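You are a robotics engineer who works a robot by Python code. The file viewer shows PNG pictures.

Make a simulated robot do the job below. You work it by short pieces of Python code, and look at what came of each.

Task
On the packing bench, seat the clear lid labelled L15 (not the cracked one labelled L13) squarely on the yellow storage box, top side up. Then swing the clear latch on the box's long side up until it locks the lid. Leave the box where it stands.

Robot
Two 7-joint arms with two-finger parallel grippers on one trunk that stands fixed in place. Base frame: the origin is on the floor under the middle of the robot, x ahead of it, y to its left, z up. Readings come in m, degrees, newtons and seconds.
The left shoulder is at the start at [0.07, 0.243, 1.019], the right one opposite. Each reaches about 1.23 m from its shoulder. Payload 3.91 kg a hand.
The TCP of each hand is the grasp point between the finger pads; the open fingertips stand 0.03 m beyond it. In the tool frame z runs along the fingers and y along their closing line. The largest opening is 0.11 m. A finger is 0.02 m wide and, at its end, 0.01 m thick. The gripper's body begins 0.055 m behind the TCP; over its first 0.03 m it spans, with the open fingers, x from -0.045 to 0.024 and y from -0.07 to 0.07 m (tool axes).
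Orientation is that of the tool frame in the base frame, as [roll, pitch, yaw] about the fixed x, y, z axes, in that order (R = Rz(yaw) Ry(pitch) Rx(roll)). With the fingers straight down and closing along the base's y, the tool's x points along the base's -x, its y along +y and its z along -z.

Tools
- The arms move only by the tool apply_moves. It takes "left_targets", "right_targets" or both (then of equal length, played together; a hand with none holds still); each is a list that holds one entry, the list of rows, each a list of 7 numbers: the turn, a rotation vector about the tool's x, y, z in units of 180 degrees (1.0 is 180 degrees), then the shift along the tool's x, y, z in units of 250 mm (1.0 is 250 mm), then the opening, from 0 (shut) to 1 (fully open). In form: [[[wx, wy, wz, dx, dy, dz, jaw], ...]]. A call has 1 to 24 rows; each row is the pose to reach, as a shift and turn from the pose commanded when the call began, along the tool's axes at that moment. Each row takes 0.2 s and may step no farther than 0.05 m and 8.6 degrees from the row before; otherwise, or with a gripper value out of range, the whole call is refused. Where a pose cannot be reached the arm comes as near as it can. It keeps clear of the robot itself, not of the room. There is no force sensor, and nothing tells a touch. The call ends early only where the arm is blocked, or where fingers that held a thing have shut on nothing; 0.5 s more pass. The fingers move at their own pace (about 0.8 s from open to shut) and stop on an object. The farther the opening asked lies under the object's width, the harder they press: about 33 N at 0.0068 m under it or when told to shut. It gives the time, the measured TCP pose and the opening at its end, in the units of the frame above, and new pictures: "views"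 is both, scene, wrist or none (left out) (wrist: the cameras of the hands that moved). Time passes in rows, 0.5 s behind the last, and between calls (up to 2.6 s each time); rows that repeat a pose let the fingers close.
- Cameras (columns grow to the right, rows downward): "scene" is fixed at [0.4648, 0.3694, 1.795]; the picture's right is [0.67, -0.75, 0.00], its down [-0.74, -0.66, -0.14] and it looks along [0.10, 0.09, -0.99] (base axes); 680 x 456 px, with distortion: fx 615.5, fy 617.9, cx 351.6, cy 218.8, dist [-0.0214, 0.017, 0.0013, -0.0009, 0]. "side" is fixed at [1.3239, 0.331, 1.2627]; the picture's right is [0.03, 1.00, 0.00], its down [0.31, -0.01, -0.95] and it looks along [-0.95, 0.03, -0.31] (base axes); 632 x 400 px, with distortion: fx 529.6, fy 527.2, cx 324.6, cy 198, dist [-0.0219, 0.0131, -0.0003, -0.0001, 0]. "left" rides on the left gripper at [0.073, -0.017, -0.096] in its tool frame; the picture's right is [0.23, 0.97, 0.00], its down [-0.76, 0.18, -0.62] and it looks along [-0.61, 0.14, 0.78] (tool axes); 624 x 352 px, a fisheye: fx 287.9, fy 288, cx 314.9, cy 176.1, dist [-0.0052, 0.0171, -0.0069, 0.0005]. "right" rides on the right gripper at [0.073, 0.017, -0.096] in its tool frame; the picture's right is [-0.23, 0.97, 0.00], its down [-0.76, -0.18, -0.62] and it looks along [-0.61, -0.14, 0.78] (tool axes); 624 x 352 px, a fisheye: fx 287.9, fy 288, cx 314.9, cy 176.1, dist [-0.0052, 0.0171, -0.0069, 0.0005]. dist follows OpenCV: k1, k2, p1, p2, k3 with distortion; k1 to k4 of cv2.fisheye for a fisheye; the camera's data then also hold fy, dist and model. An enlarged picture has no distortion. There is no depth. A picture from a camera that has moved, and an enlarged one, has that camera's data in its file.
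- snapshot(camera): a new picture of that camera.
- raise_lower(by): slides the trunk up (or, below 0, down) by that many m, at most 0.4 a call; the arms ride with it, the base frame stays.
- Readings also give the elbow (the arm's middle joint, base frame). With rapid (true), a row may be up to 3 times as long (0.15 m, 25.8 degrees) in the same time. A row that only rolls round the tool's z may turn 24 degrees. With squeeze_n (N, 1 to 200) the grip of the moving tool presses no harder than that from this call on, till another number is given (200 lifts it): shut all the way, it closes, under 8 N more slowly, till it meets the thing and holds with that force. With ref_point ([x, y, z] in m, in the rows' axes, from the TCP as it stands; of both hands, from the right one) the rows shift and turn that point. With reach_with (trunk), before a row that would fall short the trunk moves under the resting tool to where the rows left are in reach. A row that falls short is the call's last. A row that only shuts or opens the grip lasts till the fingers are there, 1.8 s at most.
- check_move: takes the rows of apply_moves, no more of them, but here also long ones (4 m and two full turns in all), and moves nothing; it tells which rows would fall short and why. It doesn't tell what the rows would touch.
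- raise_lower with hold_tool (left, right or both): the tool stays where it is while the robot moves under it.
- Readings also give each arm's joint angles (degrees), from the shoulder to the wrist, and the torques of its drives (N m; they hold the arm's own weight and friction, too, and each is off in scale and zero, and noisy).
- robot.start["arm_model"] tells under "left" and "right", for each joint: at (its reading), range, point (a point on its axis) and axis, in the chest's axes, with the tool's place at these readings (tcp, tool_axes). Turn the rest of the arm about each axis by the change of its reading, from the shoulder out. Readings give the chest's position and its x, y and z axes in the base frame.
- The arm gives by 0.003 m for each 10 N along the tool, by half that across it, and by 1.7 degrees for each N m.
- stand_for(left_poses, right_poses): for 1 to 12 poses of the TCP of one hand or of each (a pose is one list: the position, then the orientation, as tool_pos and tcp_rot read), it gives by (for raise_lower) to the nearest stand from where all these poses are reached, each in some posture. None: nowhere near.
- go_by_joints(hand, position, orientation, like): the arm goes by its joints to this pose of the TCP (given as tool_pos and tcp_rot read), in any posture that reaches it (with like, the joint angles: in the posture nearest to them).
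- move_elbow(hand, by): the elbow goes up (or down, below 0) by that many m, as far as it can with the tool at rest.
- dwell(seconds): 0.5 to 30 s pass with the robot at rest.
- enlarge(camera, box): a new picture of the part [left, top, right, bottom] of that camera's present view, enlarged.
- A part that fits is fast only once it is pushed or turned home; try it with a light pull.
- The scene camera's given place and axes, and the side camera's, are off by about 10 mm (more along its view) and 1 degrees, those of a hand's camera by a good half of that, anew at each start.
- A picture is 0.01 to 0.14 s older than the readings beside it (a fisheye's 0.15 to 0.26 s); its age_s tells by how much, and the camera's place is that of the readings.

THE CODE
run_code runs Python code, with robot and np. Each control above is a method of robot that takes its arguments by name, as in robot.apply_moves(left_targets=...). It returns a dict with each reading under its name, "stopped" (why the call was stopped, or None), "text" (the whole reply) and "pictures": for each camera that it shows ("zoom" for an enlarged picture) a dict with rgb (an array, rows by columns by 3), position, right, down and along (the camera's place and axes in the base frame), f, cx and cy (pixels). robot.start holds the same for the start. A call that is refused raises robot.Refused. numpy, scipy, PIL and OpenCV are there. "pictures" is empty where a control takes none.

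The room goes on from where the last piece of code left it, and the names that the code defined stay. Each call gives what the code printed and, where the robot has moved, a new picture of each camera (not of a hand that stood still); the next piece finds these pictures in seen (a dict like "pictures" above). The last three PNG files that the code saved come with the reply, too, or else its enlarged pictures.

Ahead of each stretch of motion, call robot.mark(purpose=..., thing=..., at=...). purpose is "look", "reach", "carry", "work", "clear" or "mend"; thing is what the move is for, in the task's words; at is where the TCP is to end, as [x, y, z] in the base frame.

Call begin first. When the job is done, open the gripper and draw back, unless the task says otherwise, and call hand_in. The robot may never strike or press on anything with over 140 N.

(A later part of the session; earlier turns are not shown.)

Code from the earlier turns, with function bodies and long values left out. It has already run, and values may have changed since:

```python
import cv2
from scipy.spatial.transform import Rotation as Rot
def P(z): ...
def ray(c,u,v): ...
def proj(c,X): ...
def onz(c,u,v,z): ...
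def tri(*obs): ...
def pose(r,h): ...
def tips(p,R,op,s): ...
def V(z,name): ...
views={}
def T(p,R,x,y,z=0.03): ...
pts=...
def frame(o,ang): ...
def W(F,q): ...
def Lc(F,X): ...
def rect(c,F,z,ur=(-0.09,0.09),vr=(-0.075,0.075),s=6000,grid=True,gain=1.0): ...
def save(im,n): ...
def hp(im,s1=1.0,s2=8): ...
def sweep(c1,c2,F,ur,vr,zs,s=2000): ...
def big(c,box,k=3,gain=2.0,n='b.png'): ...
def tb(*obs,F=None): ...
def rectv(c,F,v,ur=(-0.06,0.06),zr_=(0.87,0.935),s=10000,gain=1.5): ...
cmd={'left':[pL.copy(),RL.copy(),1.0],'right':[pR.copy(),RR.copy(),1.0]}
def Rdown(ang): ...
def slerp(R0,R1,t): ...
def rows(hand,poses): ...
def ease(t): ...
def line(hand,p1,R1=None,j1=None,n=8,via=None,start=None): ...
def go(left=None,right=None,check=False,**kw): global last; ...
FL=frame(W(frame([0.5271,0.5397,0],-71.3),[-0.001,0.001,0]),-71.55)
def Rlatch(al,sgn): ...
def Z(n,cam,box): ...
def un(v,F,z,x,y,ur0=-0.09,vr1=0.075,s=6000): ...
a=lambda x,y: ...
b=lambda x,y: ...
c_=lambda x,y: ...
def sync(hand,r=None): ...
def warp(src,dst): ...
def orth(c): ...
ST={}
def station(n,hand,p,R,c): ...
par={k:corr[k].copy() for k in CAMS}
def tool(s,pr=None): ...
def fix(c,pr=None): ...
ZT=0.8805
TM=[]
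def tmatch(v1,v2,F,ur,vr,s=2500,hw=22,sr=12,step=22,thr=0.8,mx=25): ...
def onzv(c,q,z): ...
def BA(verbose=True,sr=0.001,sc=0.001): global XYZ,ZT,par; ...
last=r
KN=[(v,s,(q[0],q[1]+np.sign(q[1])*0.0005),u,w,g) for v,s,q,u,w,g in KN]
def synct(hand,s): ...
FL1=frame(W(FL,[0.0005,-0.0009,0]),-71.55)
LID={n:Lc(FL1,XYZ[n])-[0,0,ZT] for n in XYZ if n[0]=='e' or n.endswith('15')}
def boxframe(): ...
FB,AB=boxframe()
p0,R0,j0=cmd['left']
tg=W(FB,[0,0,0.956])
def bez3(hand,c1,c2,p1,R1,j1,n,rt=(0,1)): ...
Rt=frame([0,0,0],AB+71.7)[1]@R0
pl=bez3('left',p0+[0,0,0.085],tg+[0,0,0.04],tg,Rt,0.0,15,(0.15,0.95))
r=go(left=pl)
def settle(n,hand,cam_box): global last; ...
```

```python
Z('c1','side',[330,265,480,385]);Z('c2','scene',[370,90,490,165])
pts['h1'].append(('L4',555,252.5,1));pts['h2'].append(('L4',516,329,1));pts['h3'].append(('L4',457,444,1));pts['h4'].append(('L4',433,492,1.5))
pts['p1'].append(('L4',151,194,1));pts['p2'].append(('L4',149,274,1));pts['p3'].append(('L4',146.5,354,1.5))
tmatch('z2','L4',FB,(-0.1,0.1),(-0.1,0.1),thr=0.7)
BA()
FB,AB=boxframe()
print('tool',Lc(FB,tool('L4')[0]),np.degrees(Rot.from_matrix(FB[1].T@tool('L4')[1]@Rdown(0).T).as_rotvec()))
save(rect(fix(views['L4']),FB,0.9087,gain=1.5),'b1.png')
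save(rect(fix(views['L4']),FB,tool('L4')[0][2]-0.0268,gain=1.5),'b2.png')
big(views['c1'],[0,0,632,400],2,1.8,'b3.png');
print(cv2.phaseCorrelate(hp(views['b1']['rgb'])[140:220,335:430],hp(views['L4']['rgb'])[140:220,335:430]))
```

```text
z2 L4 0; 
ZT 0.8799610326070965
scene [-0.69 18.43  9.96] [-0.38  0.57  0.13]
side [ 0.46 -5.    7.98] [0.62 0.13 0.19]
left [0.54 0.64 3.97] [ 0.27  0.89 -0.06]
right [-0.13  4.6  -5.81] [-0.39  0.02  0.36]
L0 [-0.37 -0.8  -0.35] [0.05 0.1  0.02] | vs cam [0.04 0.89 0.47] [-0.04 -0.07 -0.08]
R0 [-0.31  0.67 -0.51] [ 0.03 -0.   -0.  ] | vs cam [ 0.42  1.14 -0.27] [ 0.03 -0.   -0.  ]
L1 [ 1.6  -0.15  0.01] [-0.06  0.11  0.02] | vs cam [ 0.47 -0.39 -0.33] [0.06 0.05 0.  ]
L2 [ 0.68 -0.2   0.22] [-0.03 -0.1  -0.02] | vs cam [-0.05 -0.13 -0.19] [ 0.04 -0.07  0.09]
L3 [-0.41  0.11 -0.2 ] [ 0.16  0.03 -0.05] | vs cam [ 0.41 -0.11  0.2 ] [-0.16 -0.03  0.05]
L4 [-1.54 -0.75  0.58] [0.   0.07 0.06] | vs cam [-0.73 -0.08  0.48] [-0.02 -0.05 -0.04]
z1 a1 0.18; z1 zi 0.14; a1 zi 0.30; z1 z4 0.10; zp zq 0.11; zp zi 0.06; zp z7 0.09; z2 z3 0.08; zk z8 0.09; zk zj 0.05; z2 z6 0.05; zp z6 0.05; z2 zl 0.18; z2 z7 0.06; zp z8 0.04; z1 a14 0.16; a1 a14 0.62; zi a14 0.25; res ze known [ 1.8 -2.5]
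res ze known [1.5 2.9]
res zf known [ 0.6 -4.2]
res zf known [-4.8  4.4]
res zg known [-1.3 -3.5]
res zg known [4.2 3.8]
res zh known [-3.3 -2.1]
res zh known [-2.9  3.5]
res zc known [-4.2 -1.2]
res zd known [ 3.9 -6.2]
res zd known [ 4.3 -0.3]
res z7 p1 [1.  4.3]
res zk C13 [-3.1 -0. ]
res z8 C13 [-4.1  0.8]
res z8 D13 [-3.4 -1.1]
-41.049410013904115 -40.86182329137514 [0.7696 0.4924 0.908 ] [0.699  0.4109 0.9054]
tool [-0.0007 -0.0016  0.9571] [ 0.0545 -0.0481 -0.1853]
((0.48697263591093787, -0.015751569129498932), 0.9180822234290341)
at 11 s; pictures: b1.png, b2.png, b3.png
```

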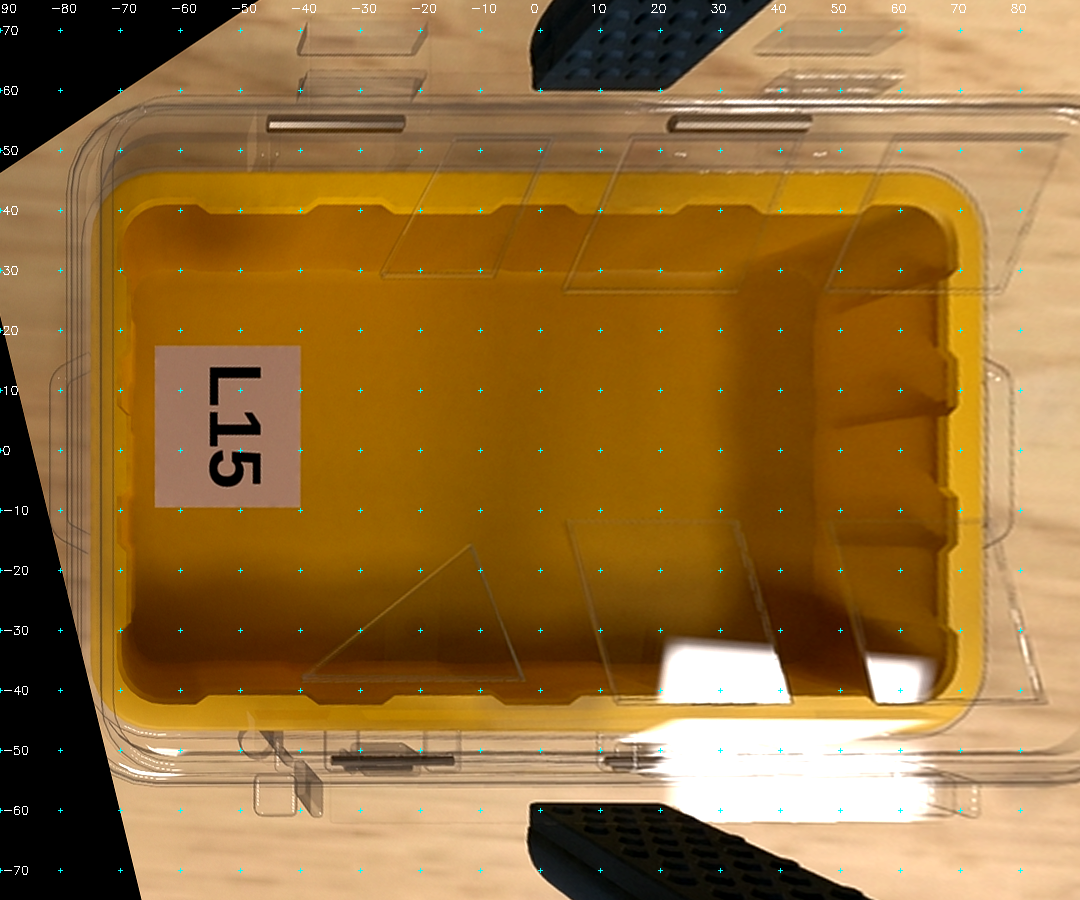

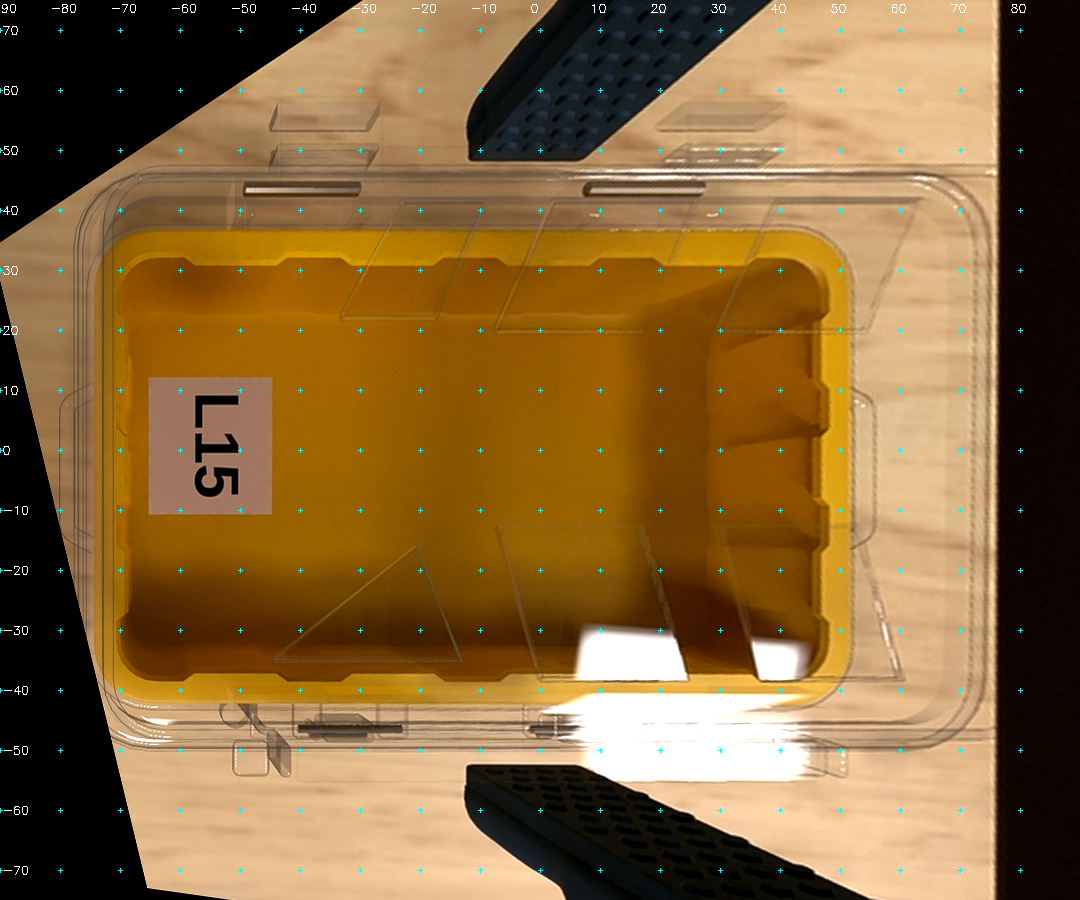

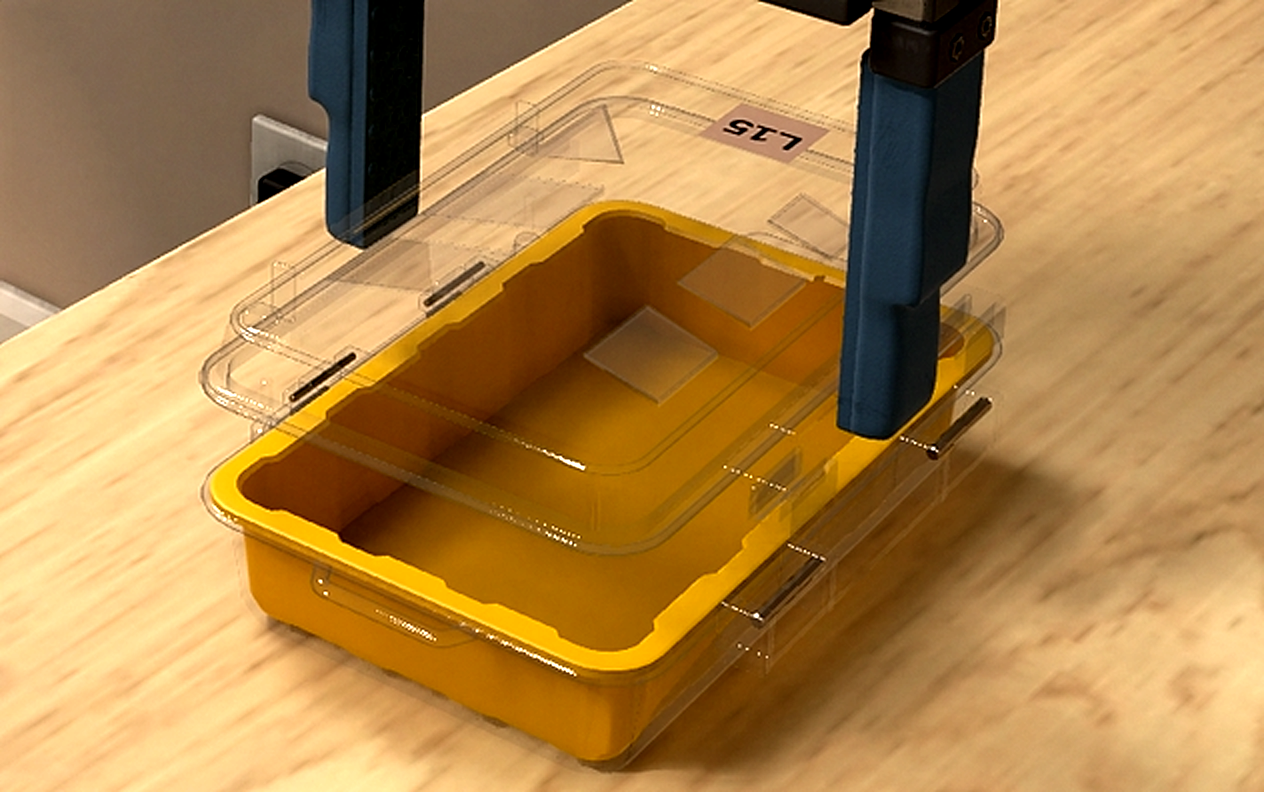

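```python
Z('c3','right',[505,25,615,135]);views['c3']['st']='R0'
save(rect(fix(views['z2']),FB,0.9087,gain=1.5),'b1.png')
save(rect(fix(views['c2']),FB,0.9303,gain=2),'b2.png')
save(rect(fix(views['c1']),FB,0.9303,gain=2),'b3.png')
for n,s_,l_ in [('A15',(828,131),(453,134)),('B15',(788,164),(419,240)),('C15',(701,134),(320,214)),('D15',(745,103),(343,103)),('e4',(553,107),(207,186)),('e2',(584,356),(355,485)),('e5',(804,194),(441,297))]:
    print(n,tb(('c1',s_[0]/2-.25,s_[1]/2-.25),('L4',)+l_),(LID[n]*1000).round(1))
```

```text
A15 (array([-65.9,   8.8, 943. ]), [0.4, 0.4]) [-64.5  11.   19.2]
B15 (array([-47.5,   9.3, 943.2]), [0.1, 0.1]) [-46.1  11.   19.1]
C15 (array([-47.8, -10.9, 943.3]), [0.3, 0.3]) [-46.   -9.2  19.3]
D15 (array([-66., -11., 943.]), [0.3, 0.3]) [-64.4  -9.4  19.2]
e4 (array([-44.6, -37.9, 940.4]), [4.8, 4.8]) [-45.8 -31.2  19.4]
e2 (array([ 27.7,  13.3, 935.4]), [4.2, 4.2]) [19.9 17.4 19.9]
e5 (array([-37.6,  17.9, 943.6]), [0.0, 0.0]) [-36.   19.3  19.9]
at 11 s; pictures: b1.png, b2.png, b3.png
```

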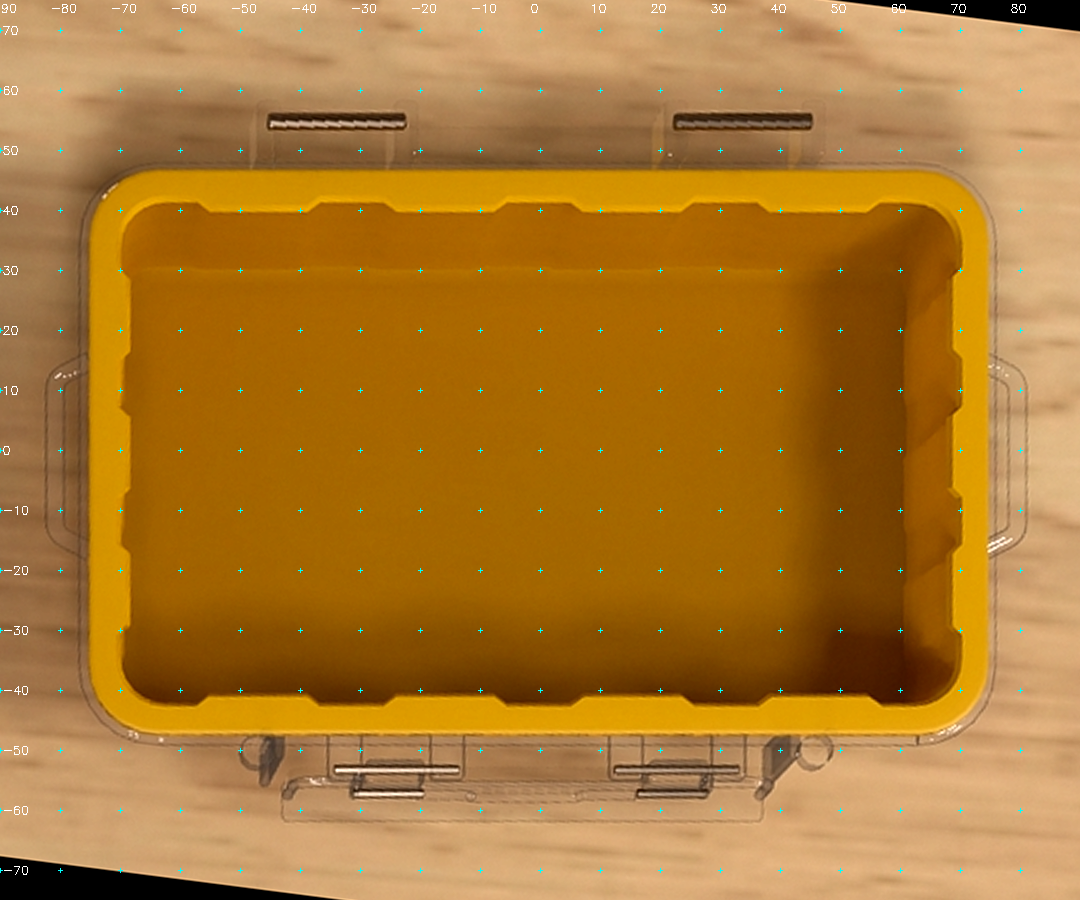

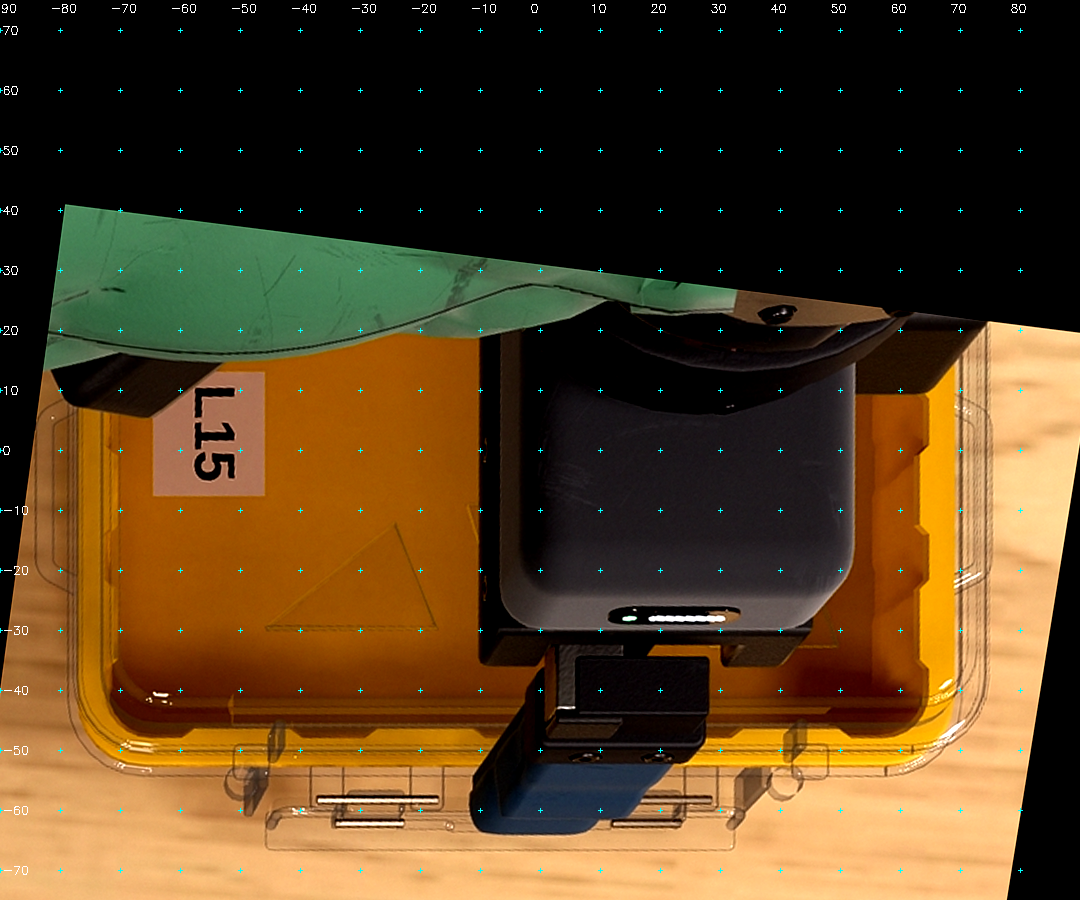

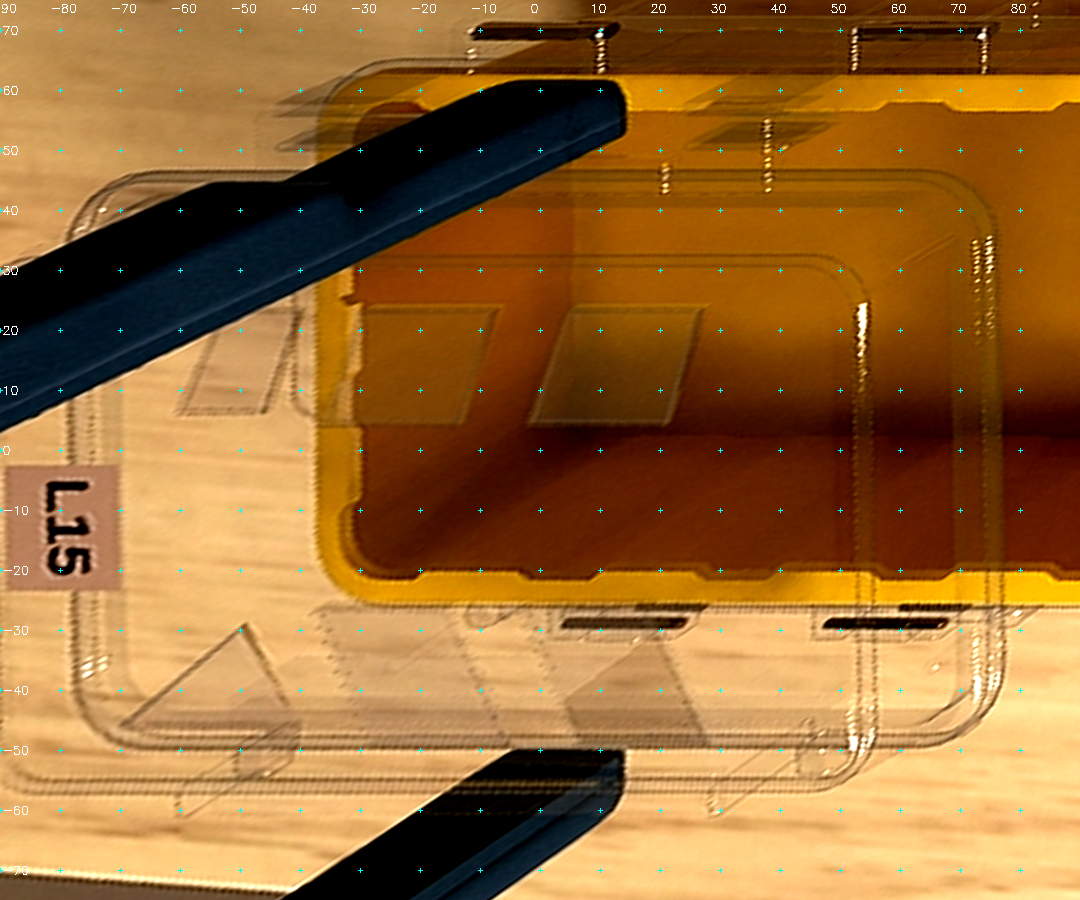

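```python
FB=frame(W(FB,[-0.0001,-0.00035,0]),AB)
def rel(hand,d,n=4,j=None,dR=None,via=None):
    p0,R0,j0=cmd[hand];R1=R0 if dR is None else Rot.from_rotvec(FB[1]@np.radians(dR)).as_matrix()@R0
    return line(hand,p0+FB[1]@np.array(d)/1000,R1,j,n,via=None if via is None else p0+FB[1]@np.array(via)/1000)
r=go(left=rel('left',[1.25,1.3,-13.0],4,via=[1.25,1.3,-5]))
settle('L5','left',[170,0,450,230])
Z('d1','side',[330,265,480,385]);Z('d2','scene',[370,90,490,165])
save(rect(fix(views['L5']),FB,0.9087,gain=1.5),'b1.png')
save(rect(fix(views['d2']),FB,0.9173,gain=2),'b2.png')
save(rect(fix(views['d1']),FB,0.9173,gain=2),'b3.png')
```

```text
left pos [0.7359 0.4507 0.944 ] err mm [1.  0.1 1. ] rot err [ 0.06  0.22 -0.25] open 0.1027 
 q [115.1, 65.7, -108.2, 104.5, 100.5, -91.8, -3.8] tau [34.73, -12.85, 19.88, -2.37, -0.01, 0.1, -0.09]
stopped None t 12.5
L5 read [  1.9   2.  943.8] cam [  1.    0.9 942.7] 0.1027
at 13 s; pictures: scene, left, side, b1.png, b2.png, b3.png
```

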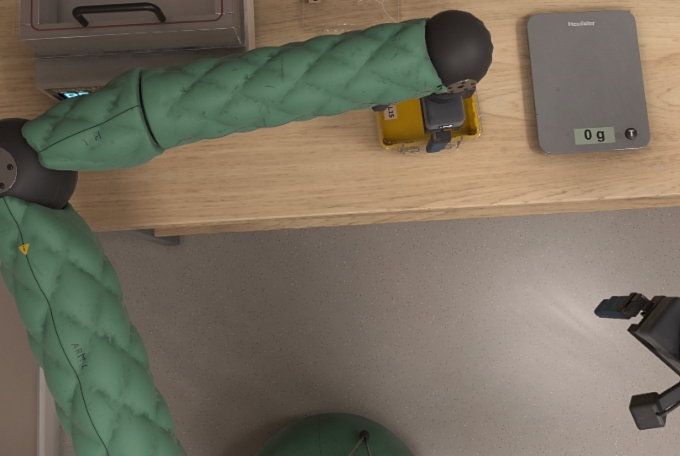

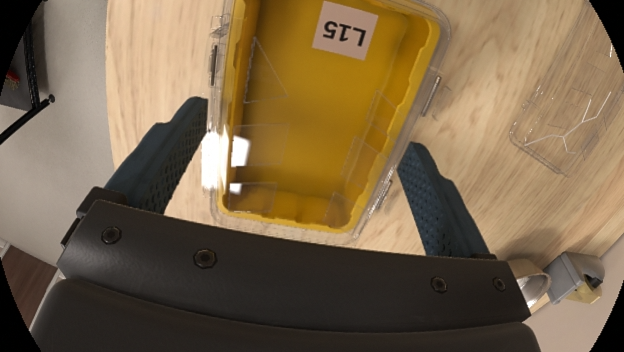

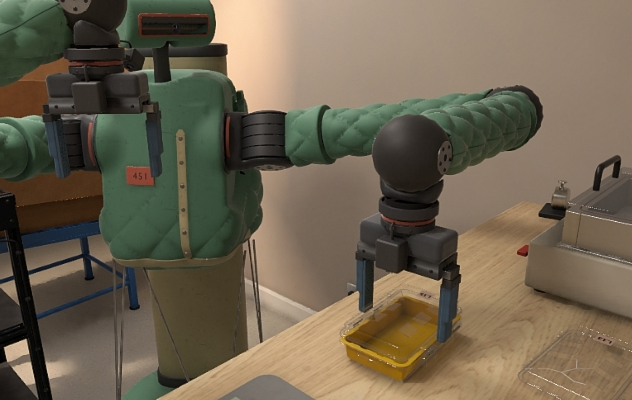

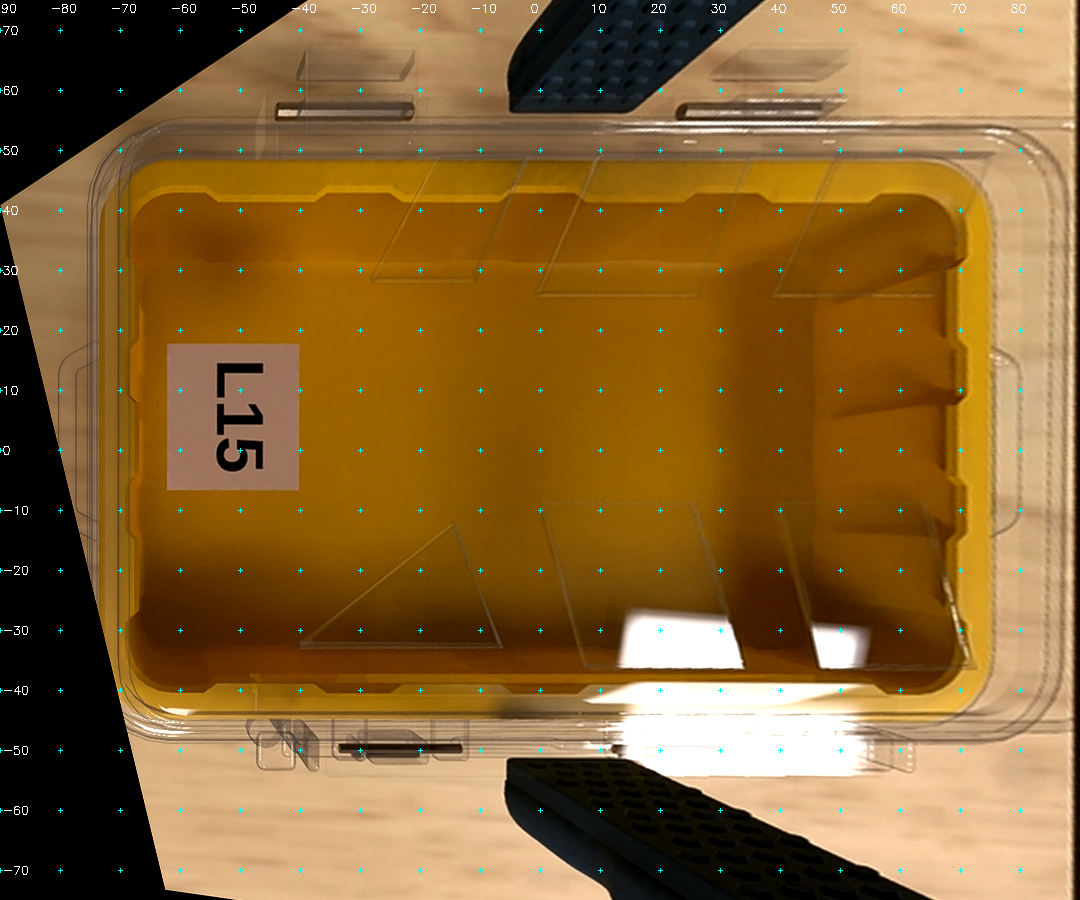

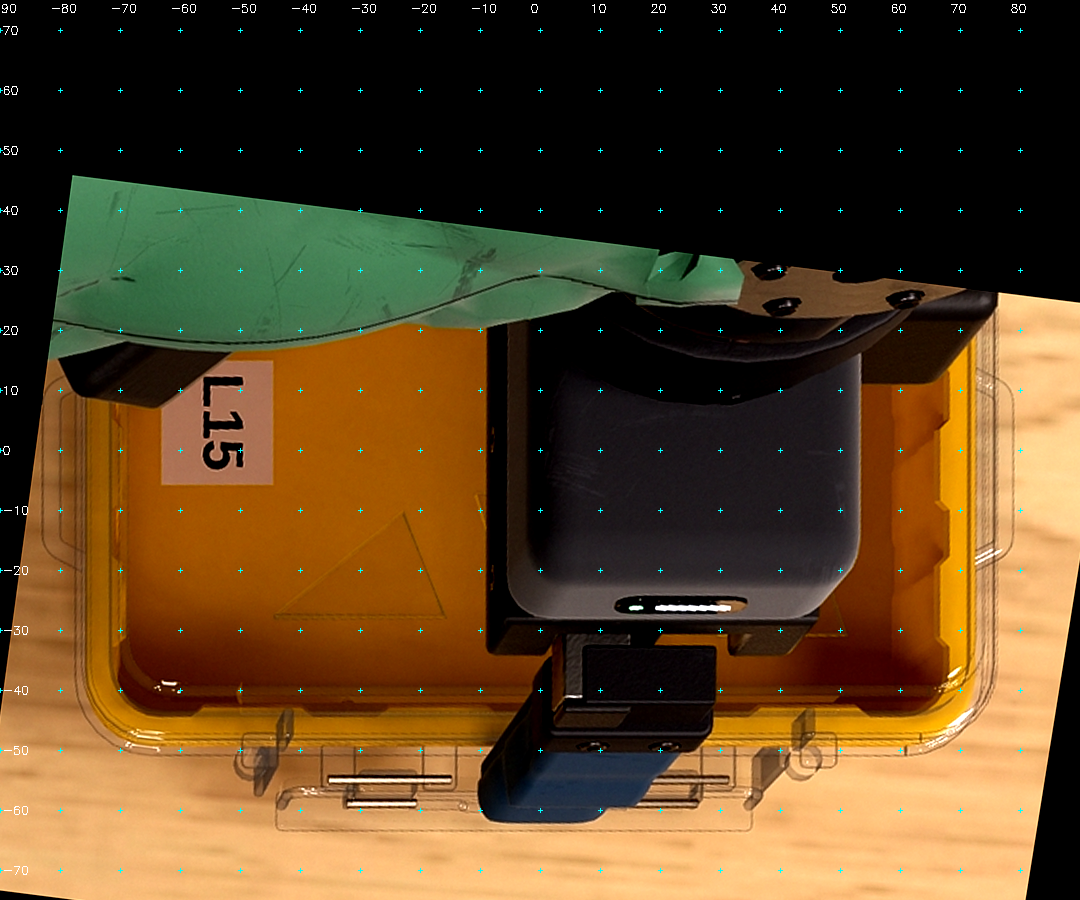

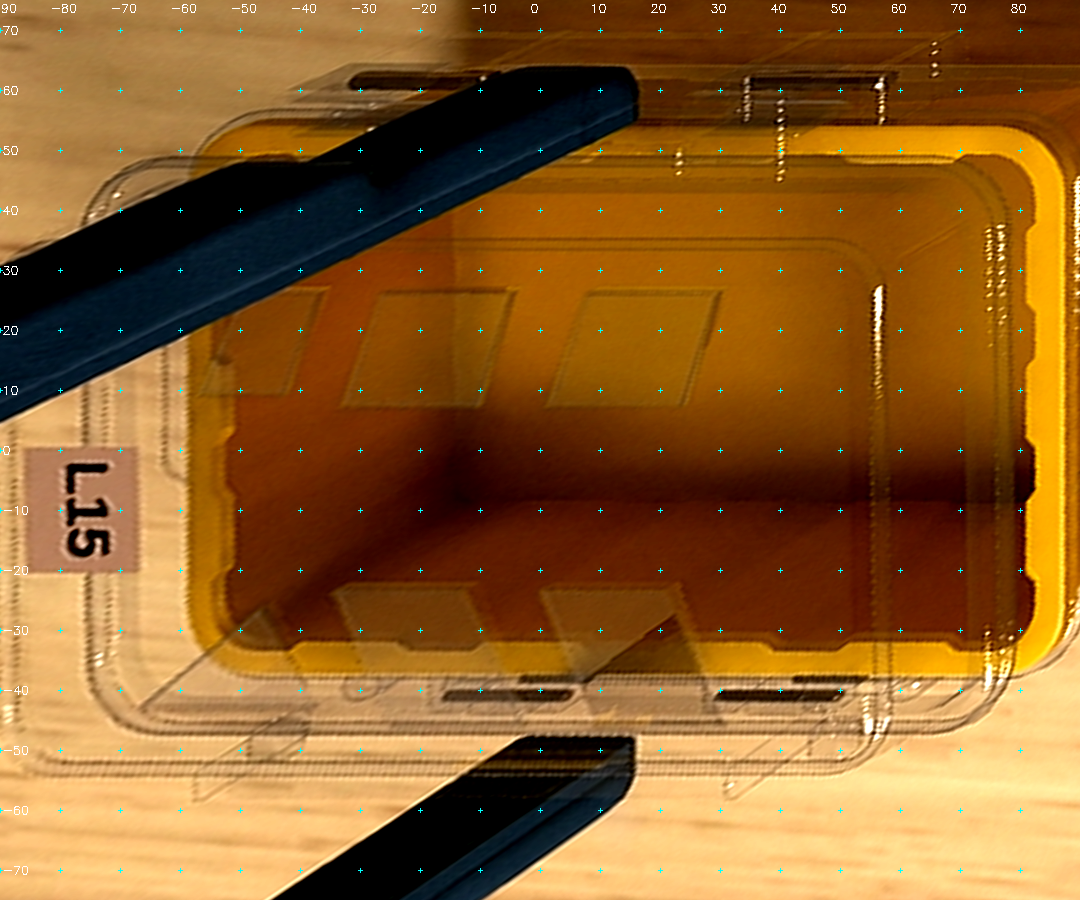

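```python
r=go(left=rel('left',[0,-0.3,-9.0],5))
settle('L6','left',[170,0,450,230])
Z('e1','side',[330,265,480,385]);Z('e2','scene',[370,90,490,165])
save(rect(fix(views['L6']),FB,0.9087,gain=1.5),'b1.png')
save(rect(fix(views['e2']),FB,0.9087,gain=2),'b2.png')
big(views['e1'],[0,0,632,400],2,1.8,'b3.png');
```

```text
left pos [0.7348 0.4508 0.937 ] err mm [0.1 0.4 3. ] rot err [ 0.06  0.22 -0.25] open 0.1027 
 q [115.5, 65.7, -109.5, 104.6, 100.4, -90.9, -3.9] tau [32.7, -12.33, 17.81, -2.27, -0.17, -0.02, -0.09]
stopped None t 14.2
L6 read [  0.9   1.3 937. ] cam [  0.4   0.9 936.3] 0.1027
at 15 s; pictures: scene, left, side, b1.png, b2.png, b3.png
```

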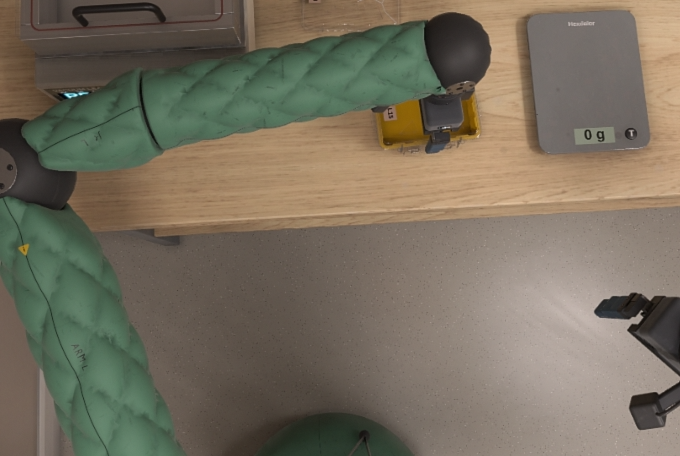

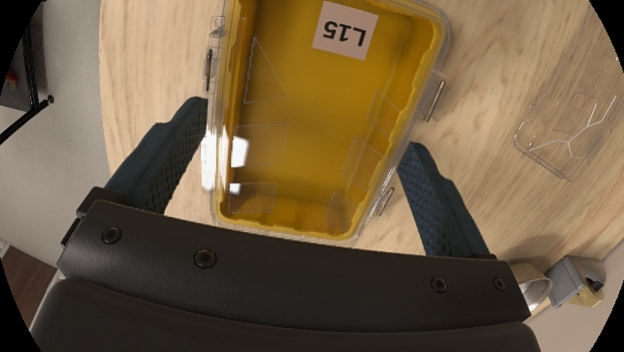

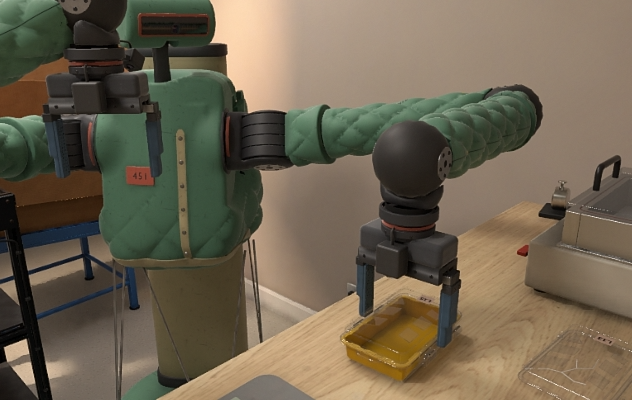

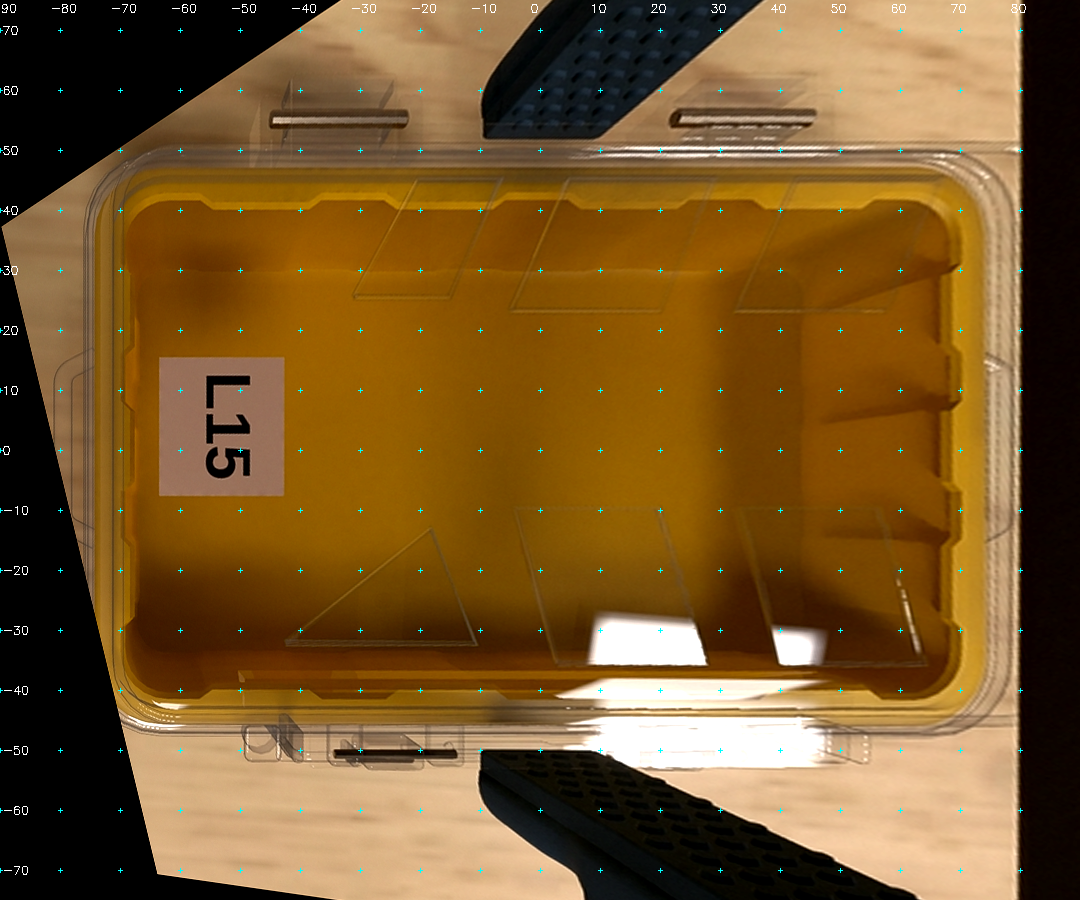

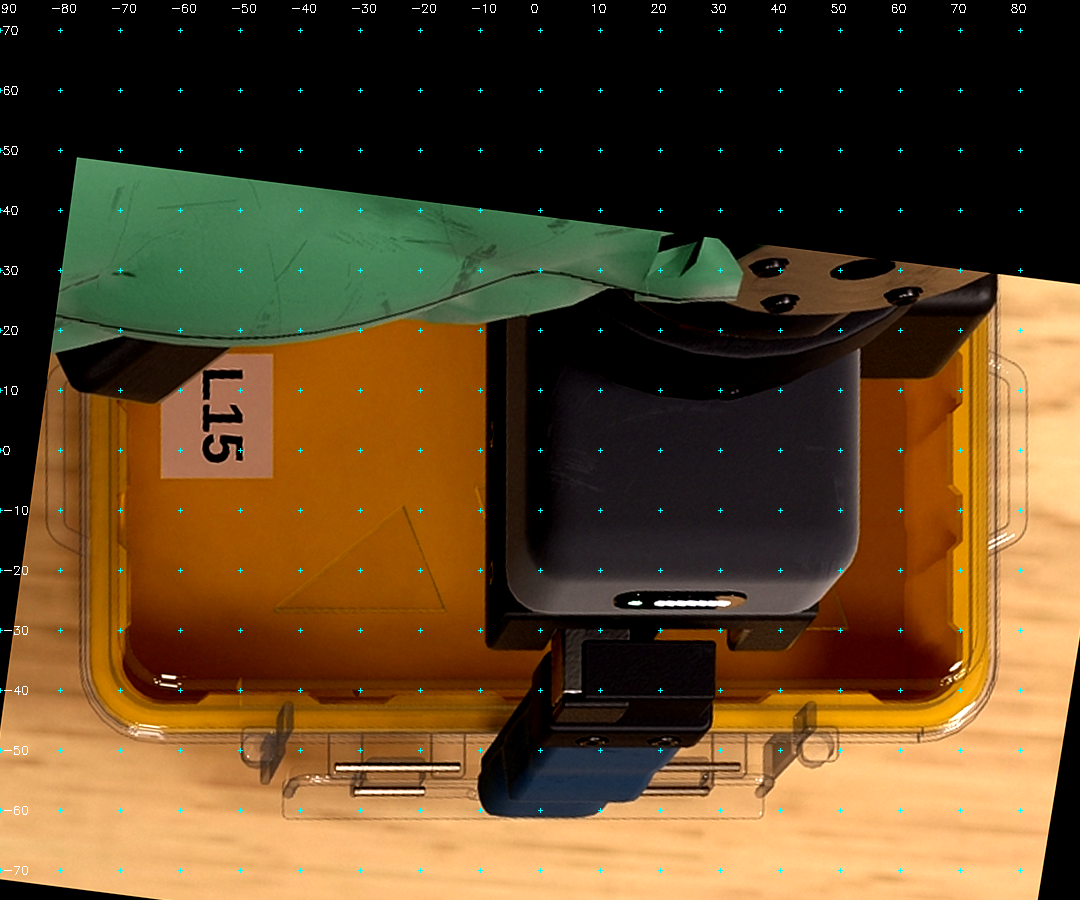

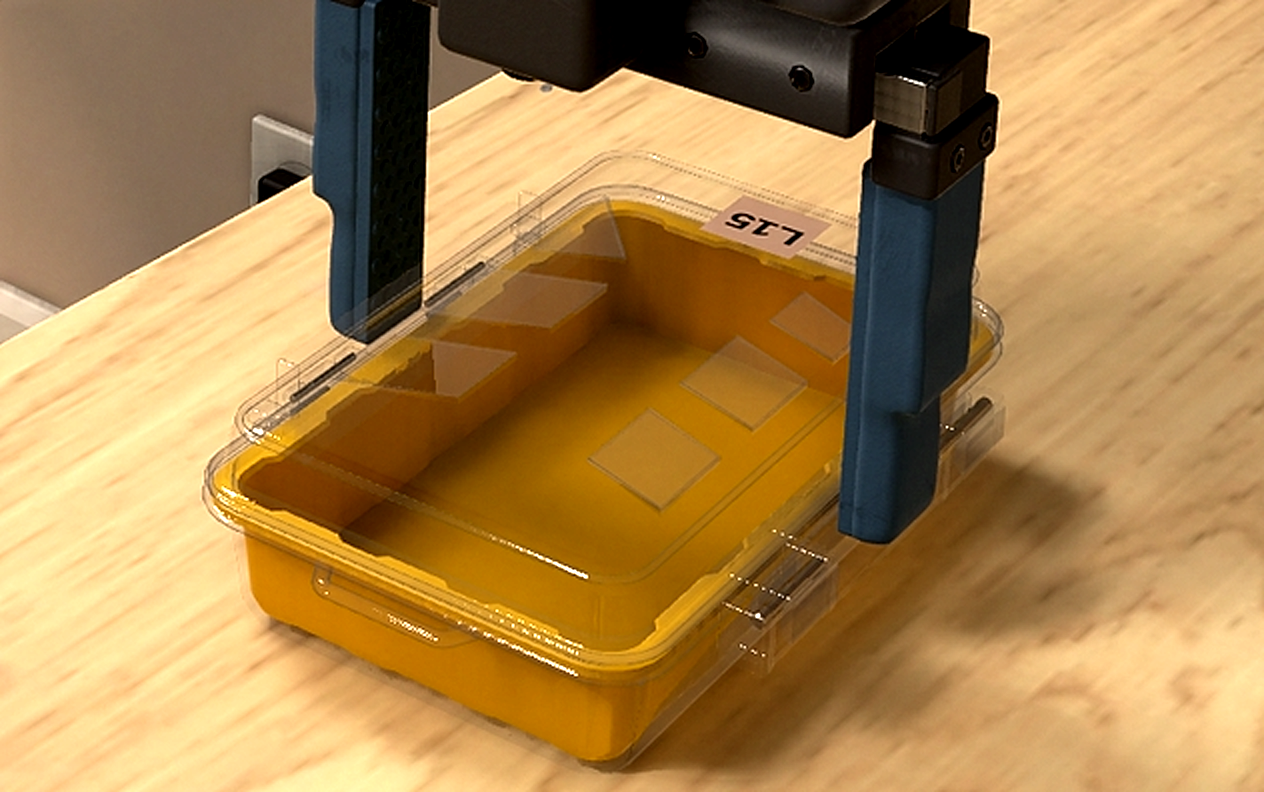

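```python
def label(v,guess):
    c=views[v];q=proj(fix(c),guess)[0];im=c['rgb'].astype(float)
    m=((im[...,0]/np.maximum(im[...,1],1)>1.17)&(im[...,2]/np.maximum(im[...,1],1)>0.76)&(im[...,0]>70)).astype(np.uint8)
    return q
b=lambda x,y:un('e2',FB,0.9087,x,y)
for n,s_,l_ in [('B15',(789,259),(273,354)),('C15',(701,228),(273,478)),('D15',(745,196),(161,478))]:
    print(n,tb(('e1',s_[0]/2-.25,s_[1]/2-.25),b(*l_)),(LID[n]*1000).round(1))
Z('e3','right',[525,52,575,104]);views['e3']['st']='R0'
Z('e4','side',[335,325,425,385])
big(views['e3'],[0,0,624,624],2,1.4,'b1.png');big(views['e4'],[0,0,632,400],2,1.8,'b2.png')
save(np.vstack([rectv(fix(views['e4']),frame(FB[0],AB+90),-0.0768,zr_=(0.895,0.93),gain=2),rectv(fix(views['z3']),frame(FB[0],AB+90),-0.0768,zr_=(0.895,0.93),gain=2),rectv(fix(views['e3']),FB,-0.0487,ur=(-0.04,0.08),zr_=(0.895,0.93))]),'b3.png')
```

```text
B15 (array([-46.3,  11.5, 923.2]), [0.0, 0.0]) [-46.1  11.   19.1]
C15 (array([-46.4,  -8.6, 923.2]), [0.2, 0.2]) [-46.   -9.2  19.3]
D15 (array([-64.7,  -8.6, 922.9]), [0.2, 0.2]) [-64.4  -9.4  19.2]
at 15 s; pictures: b1.png, b2.png, b3.png
```

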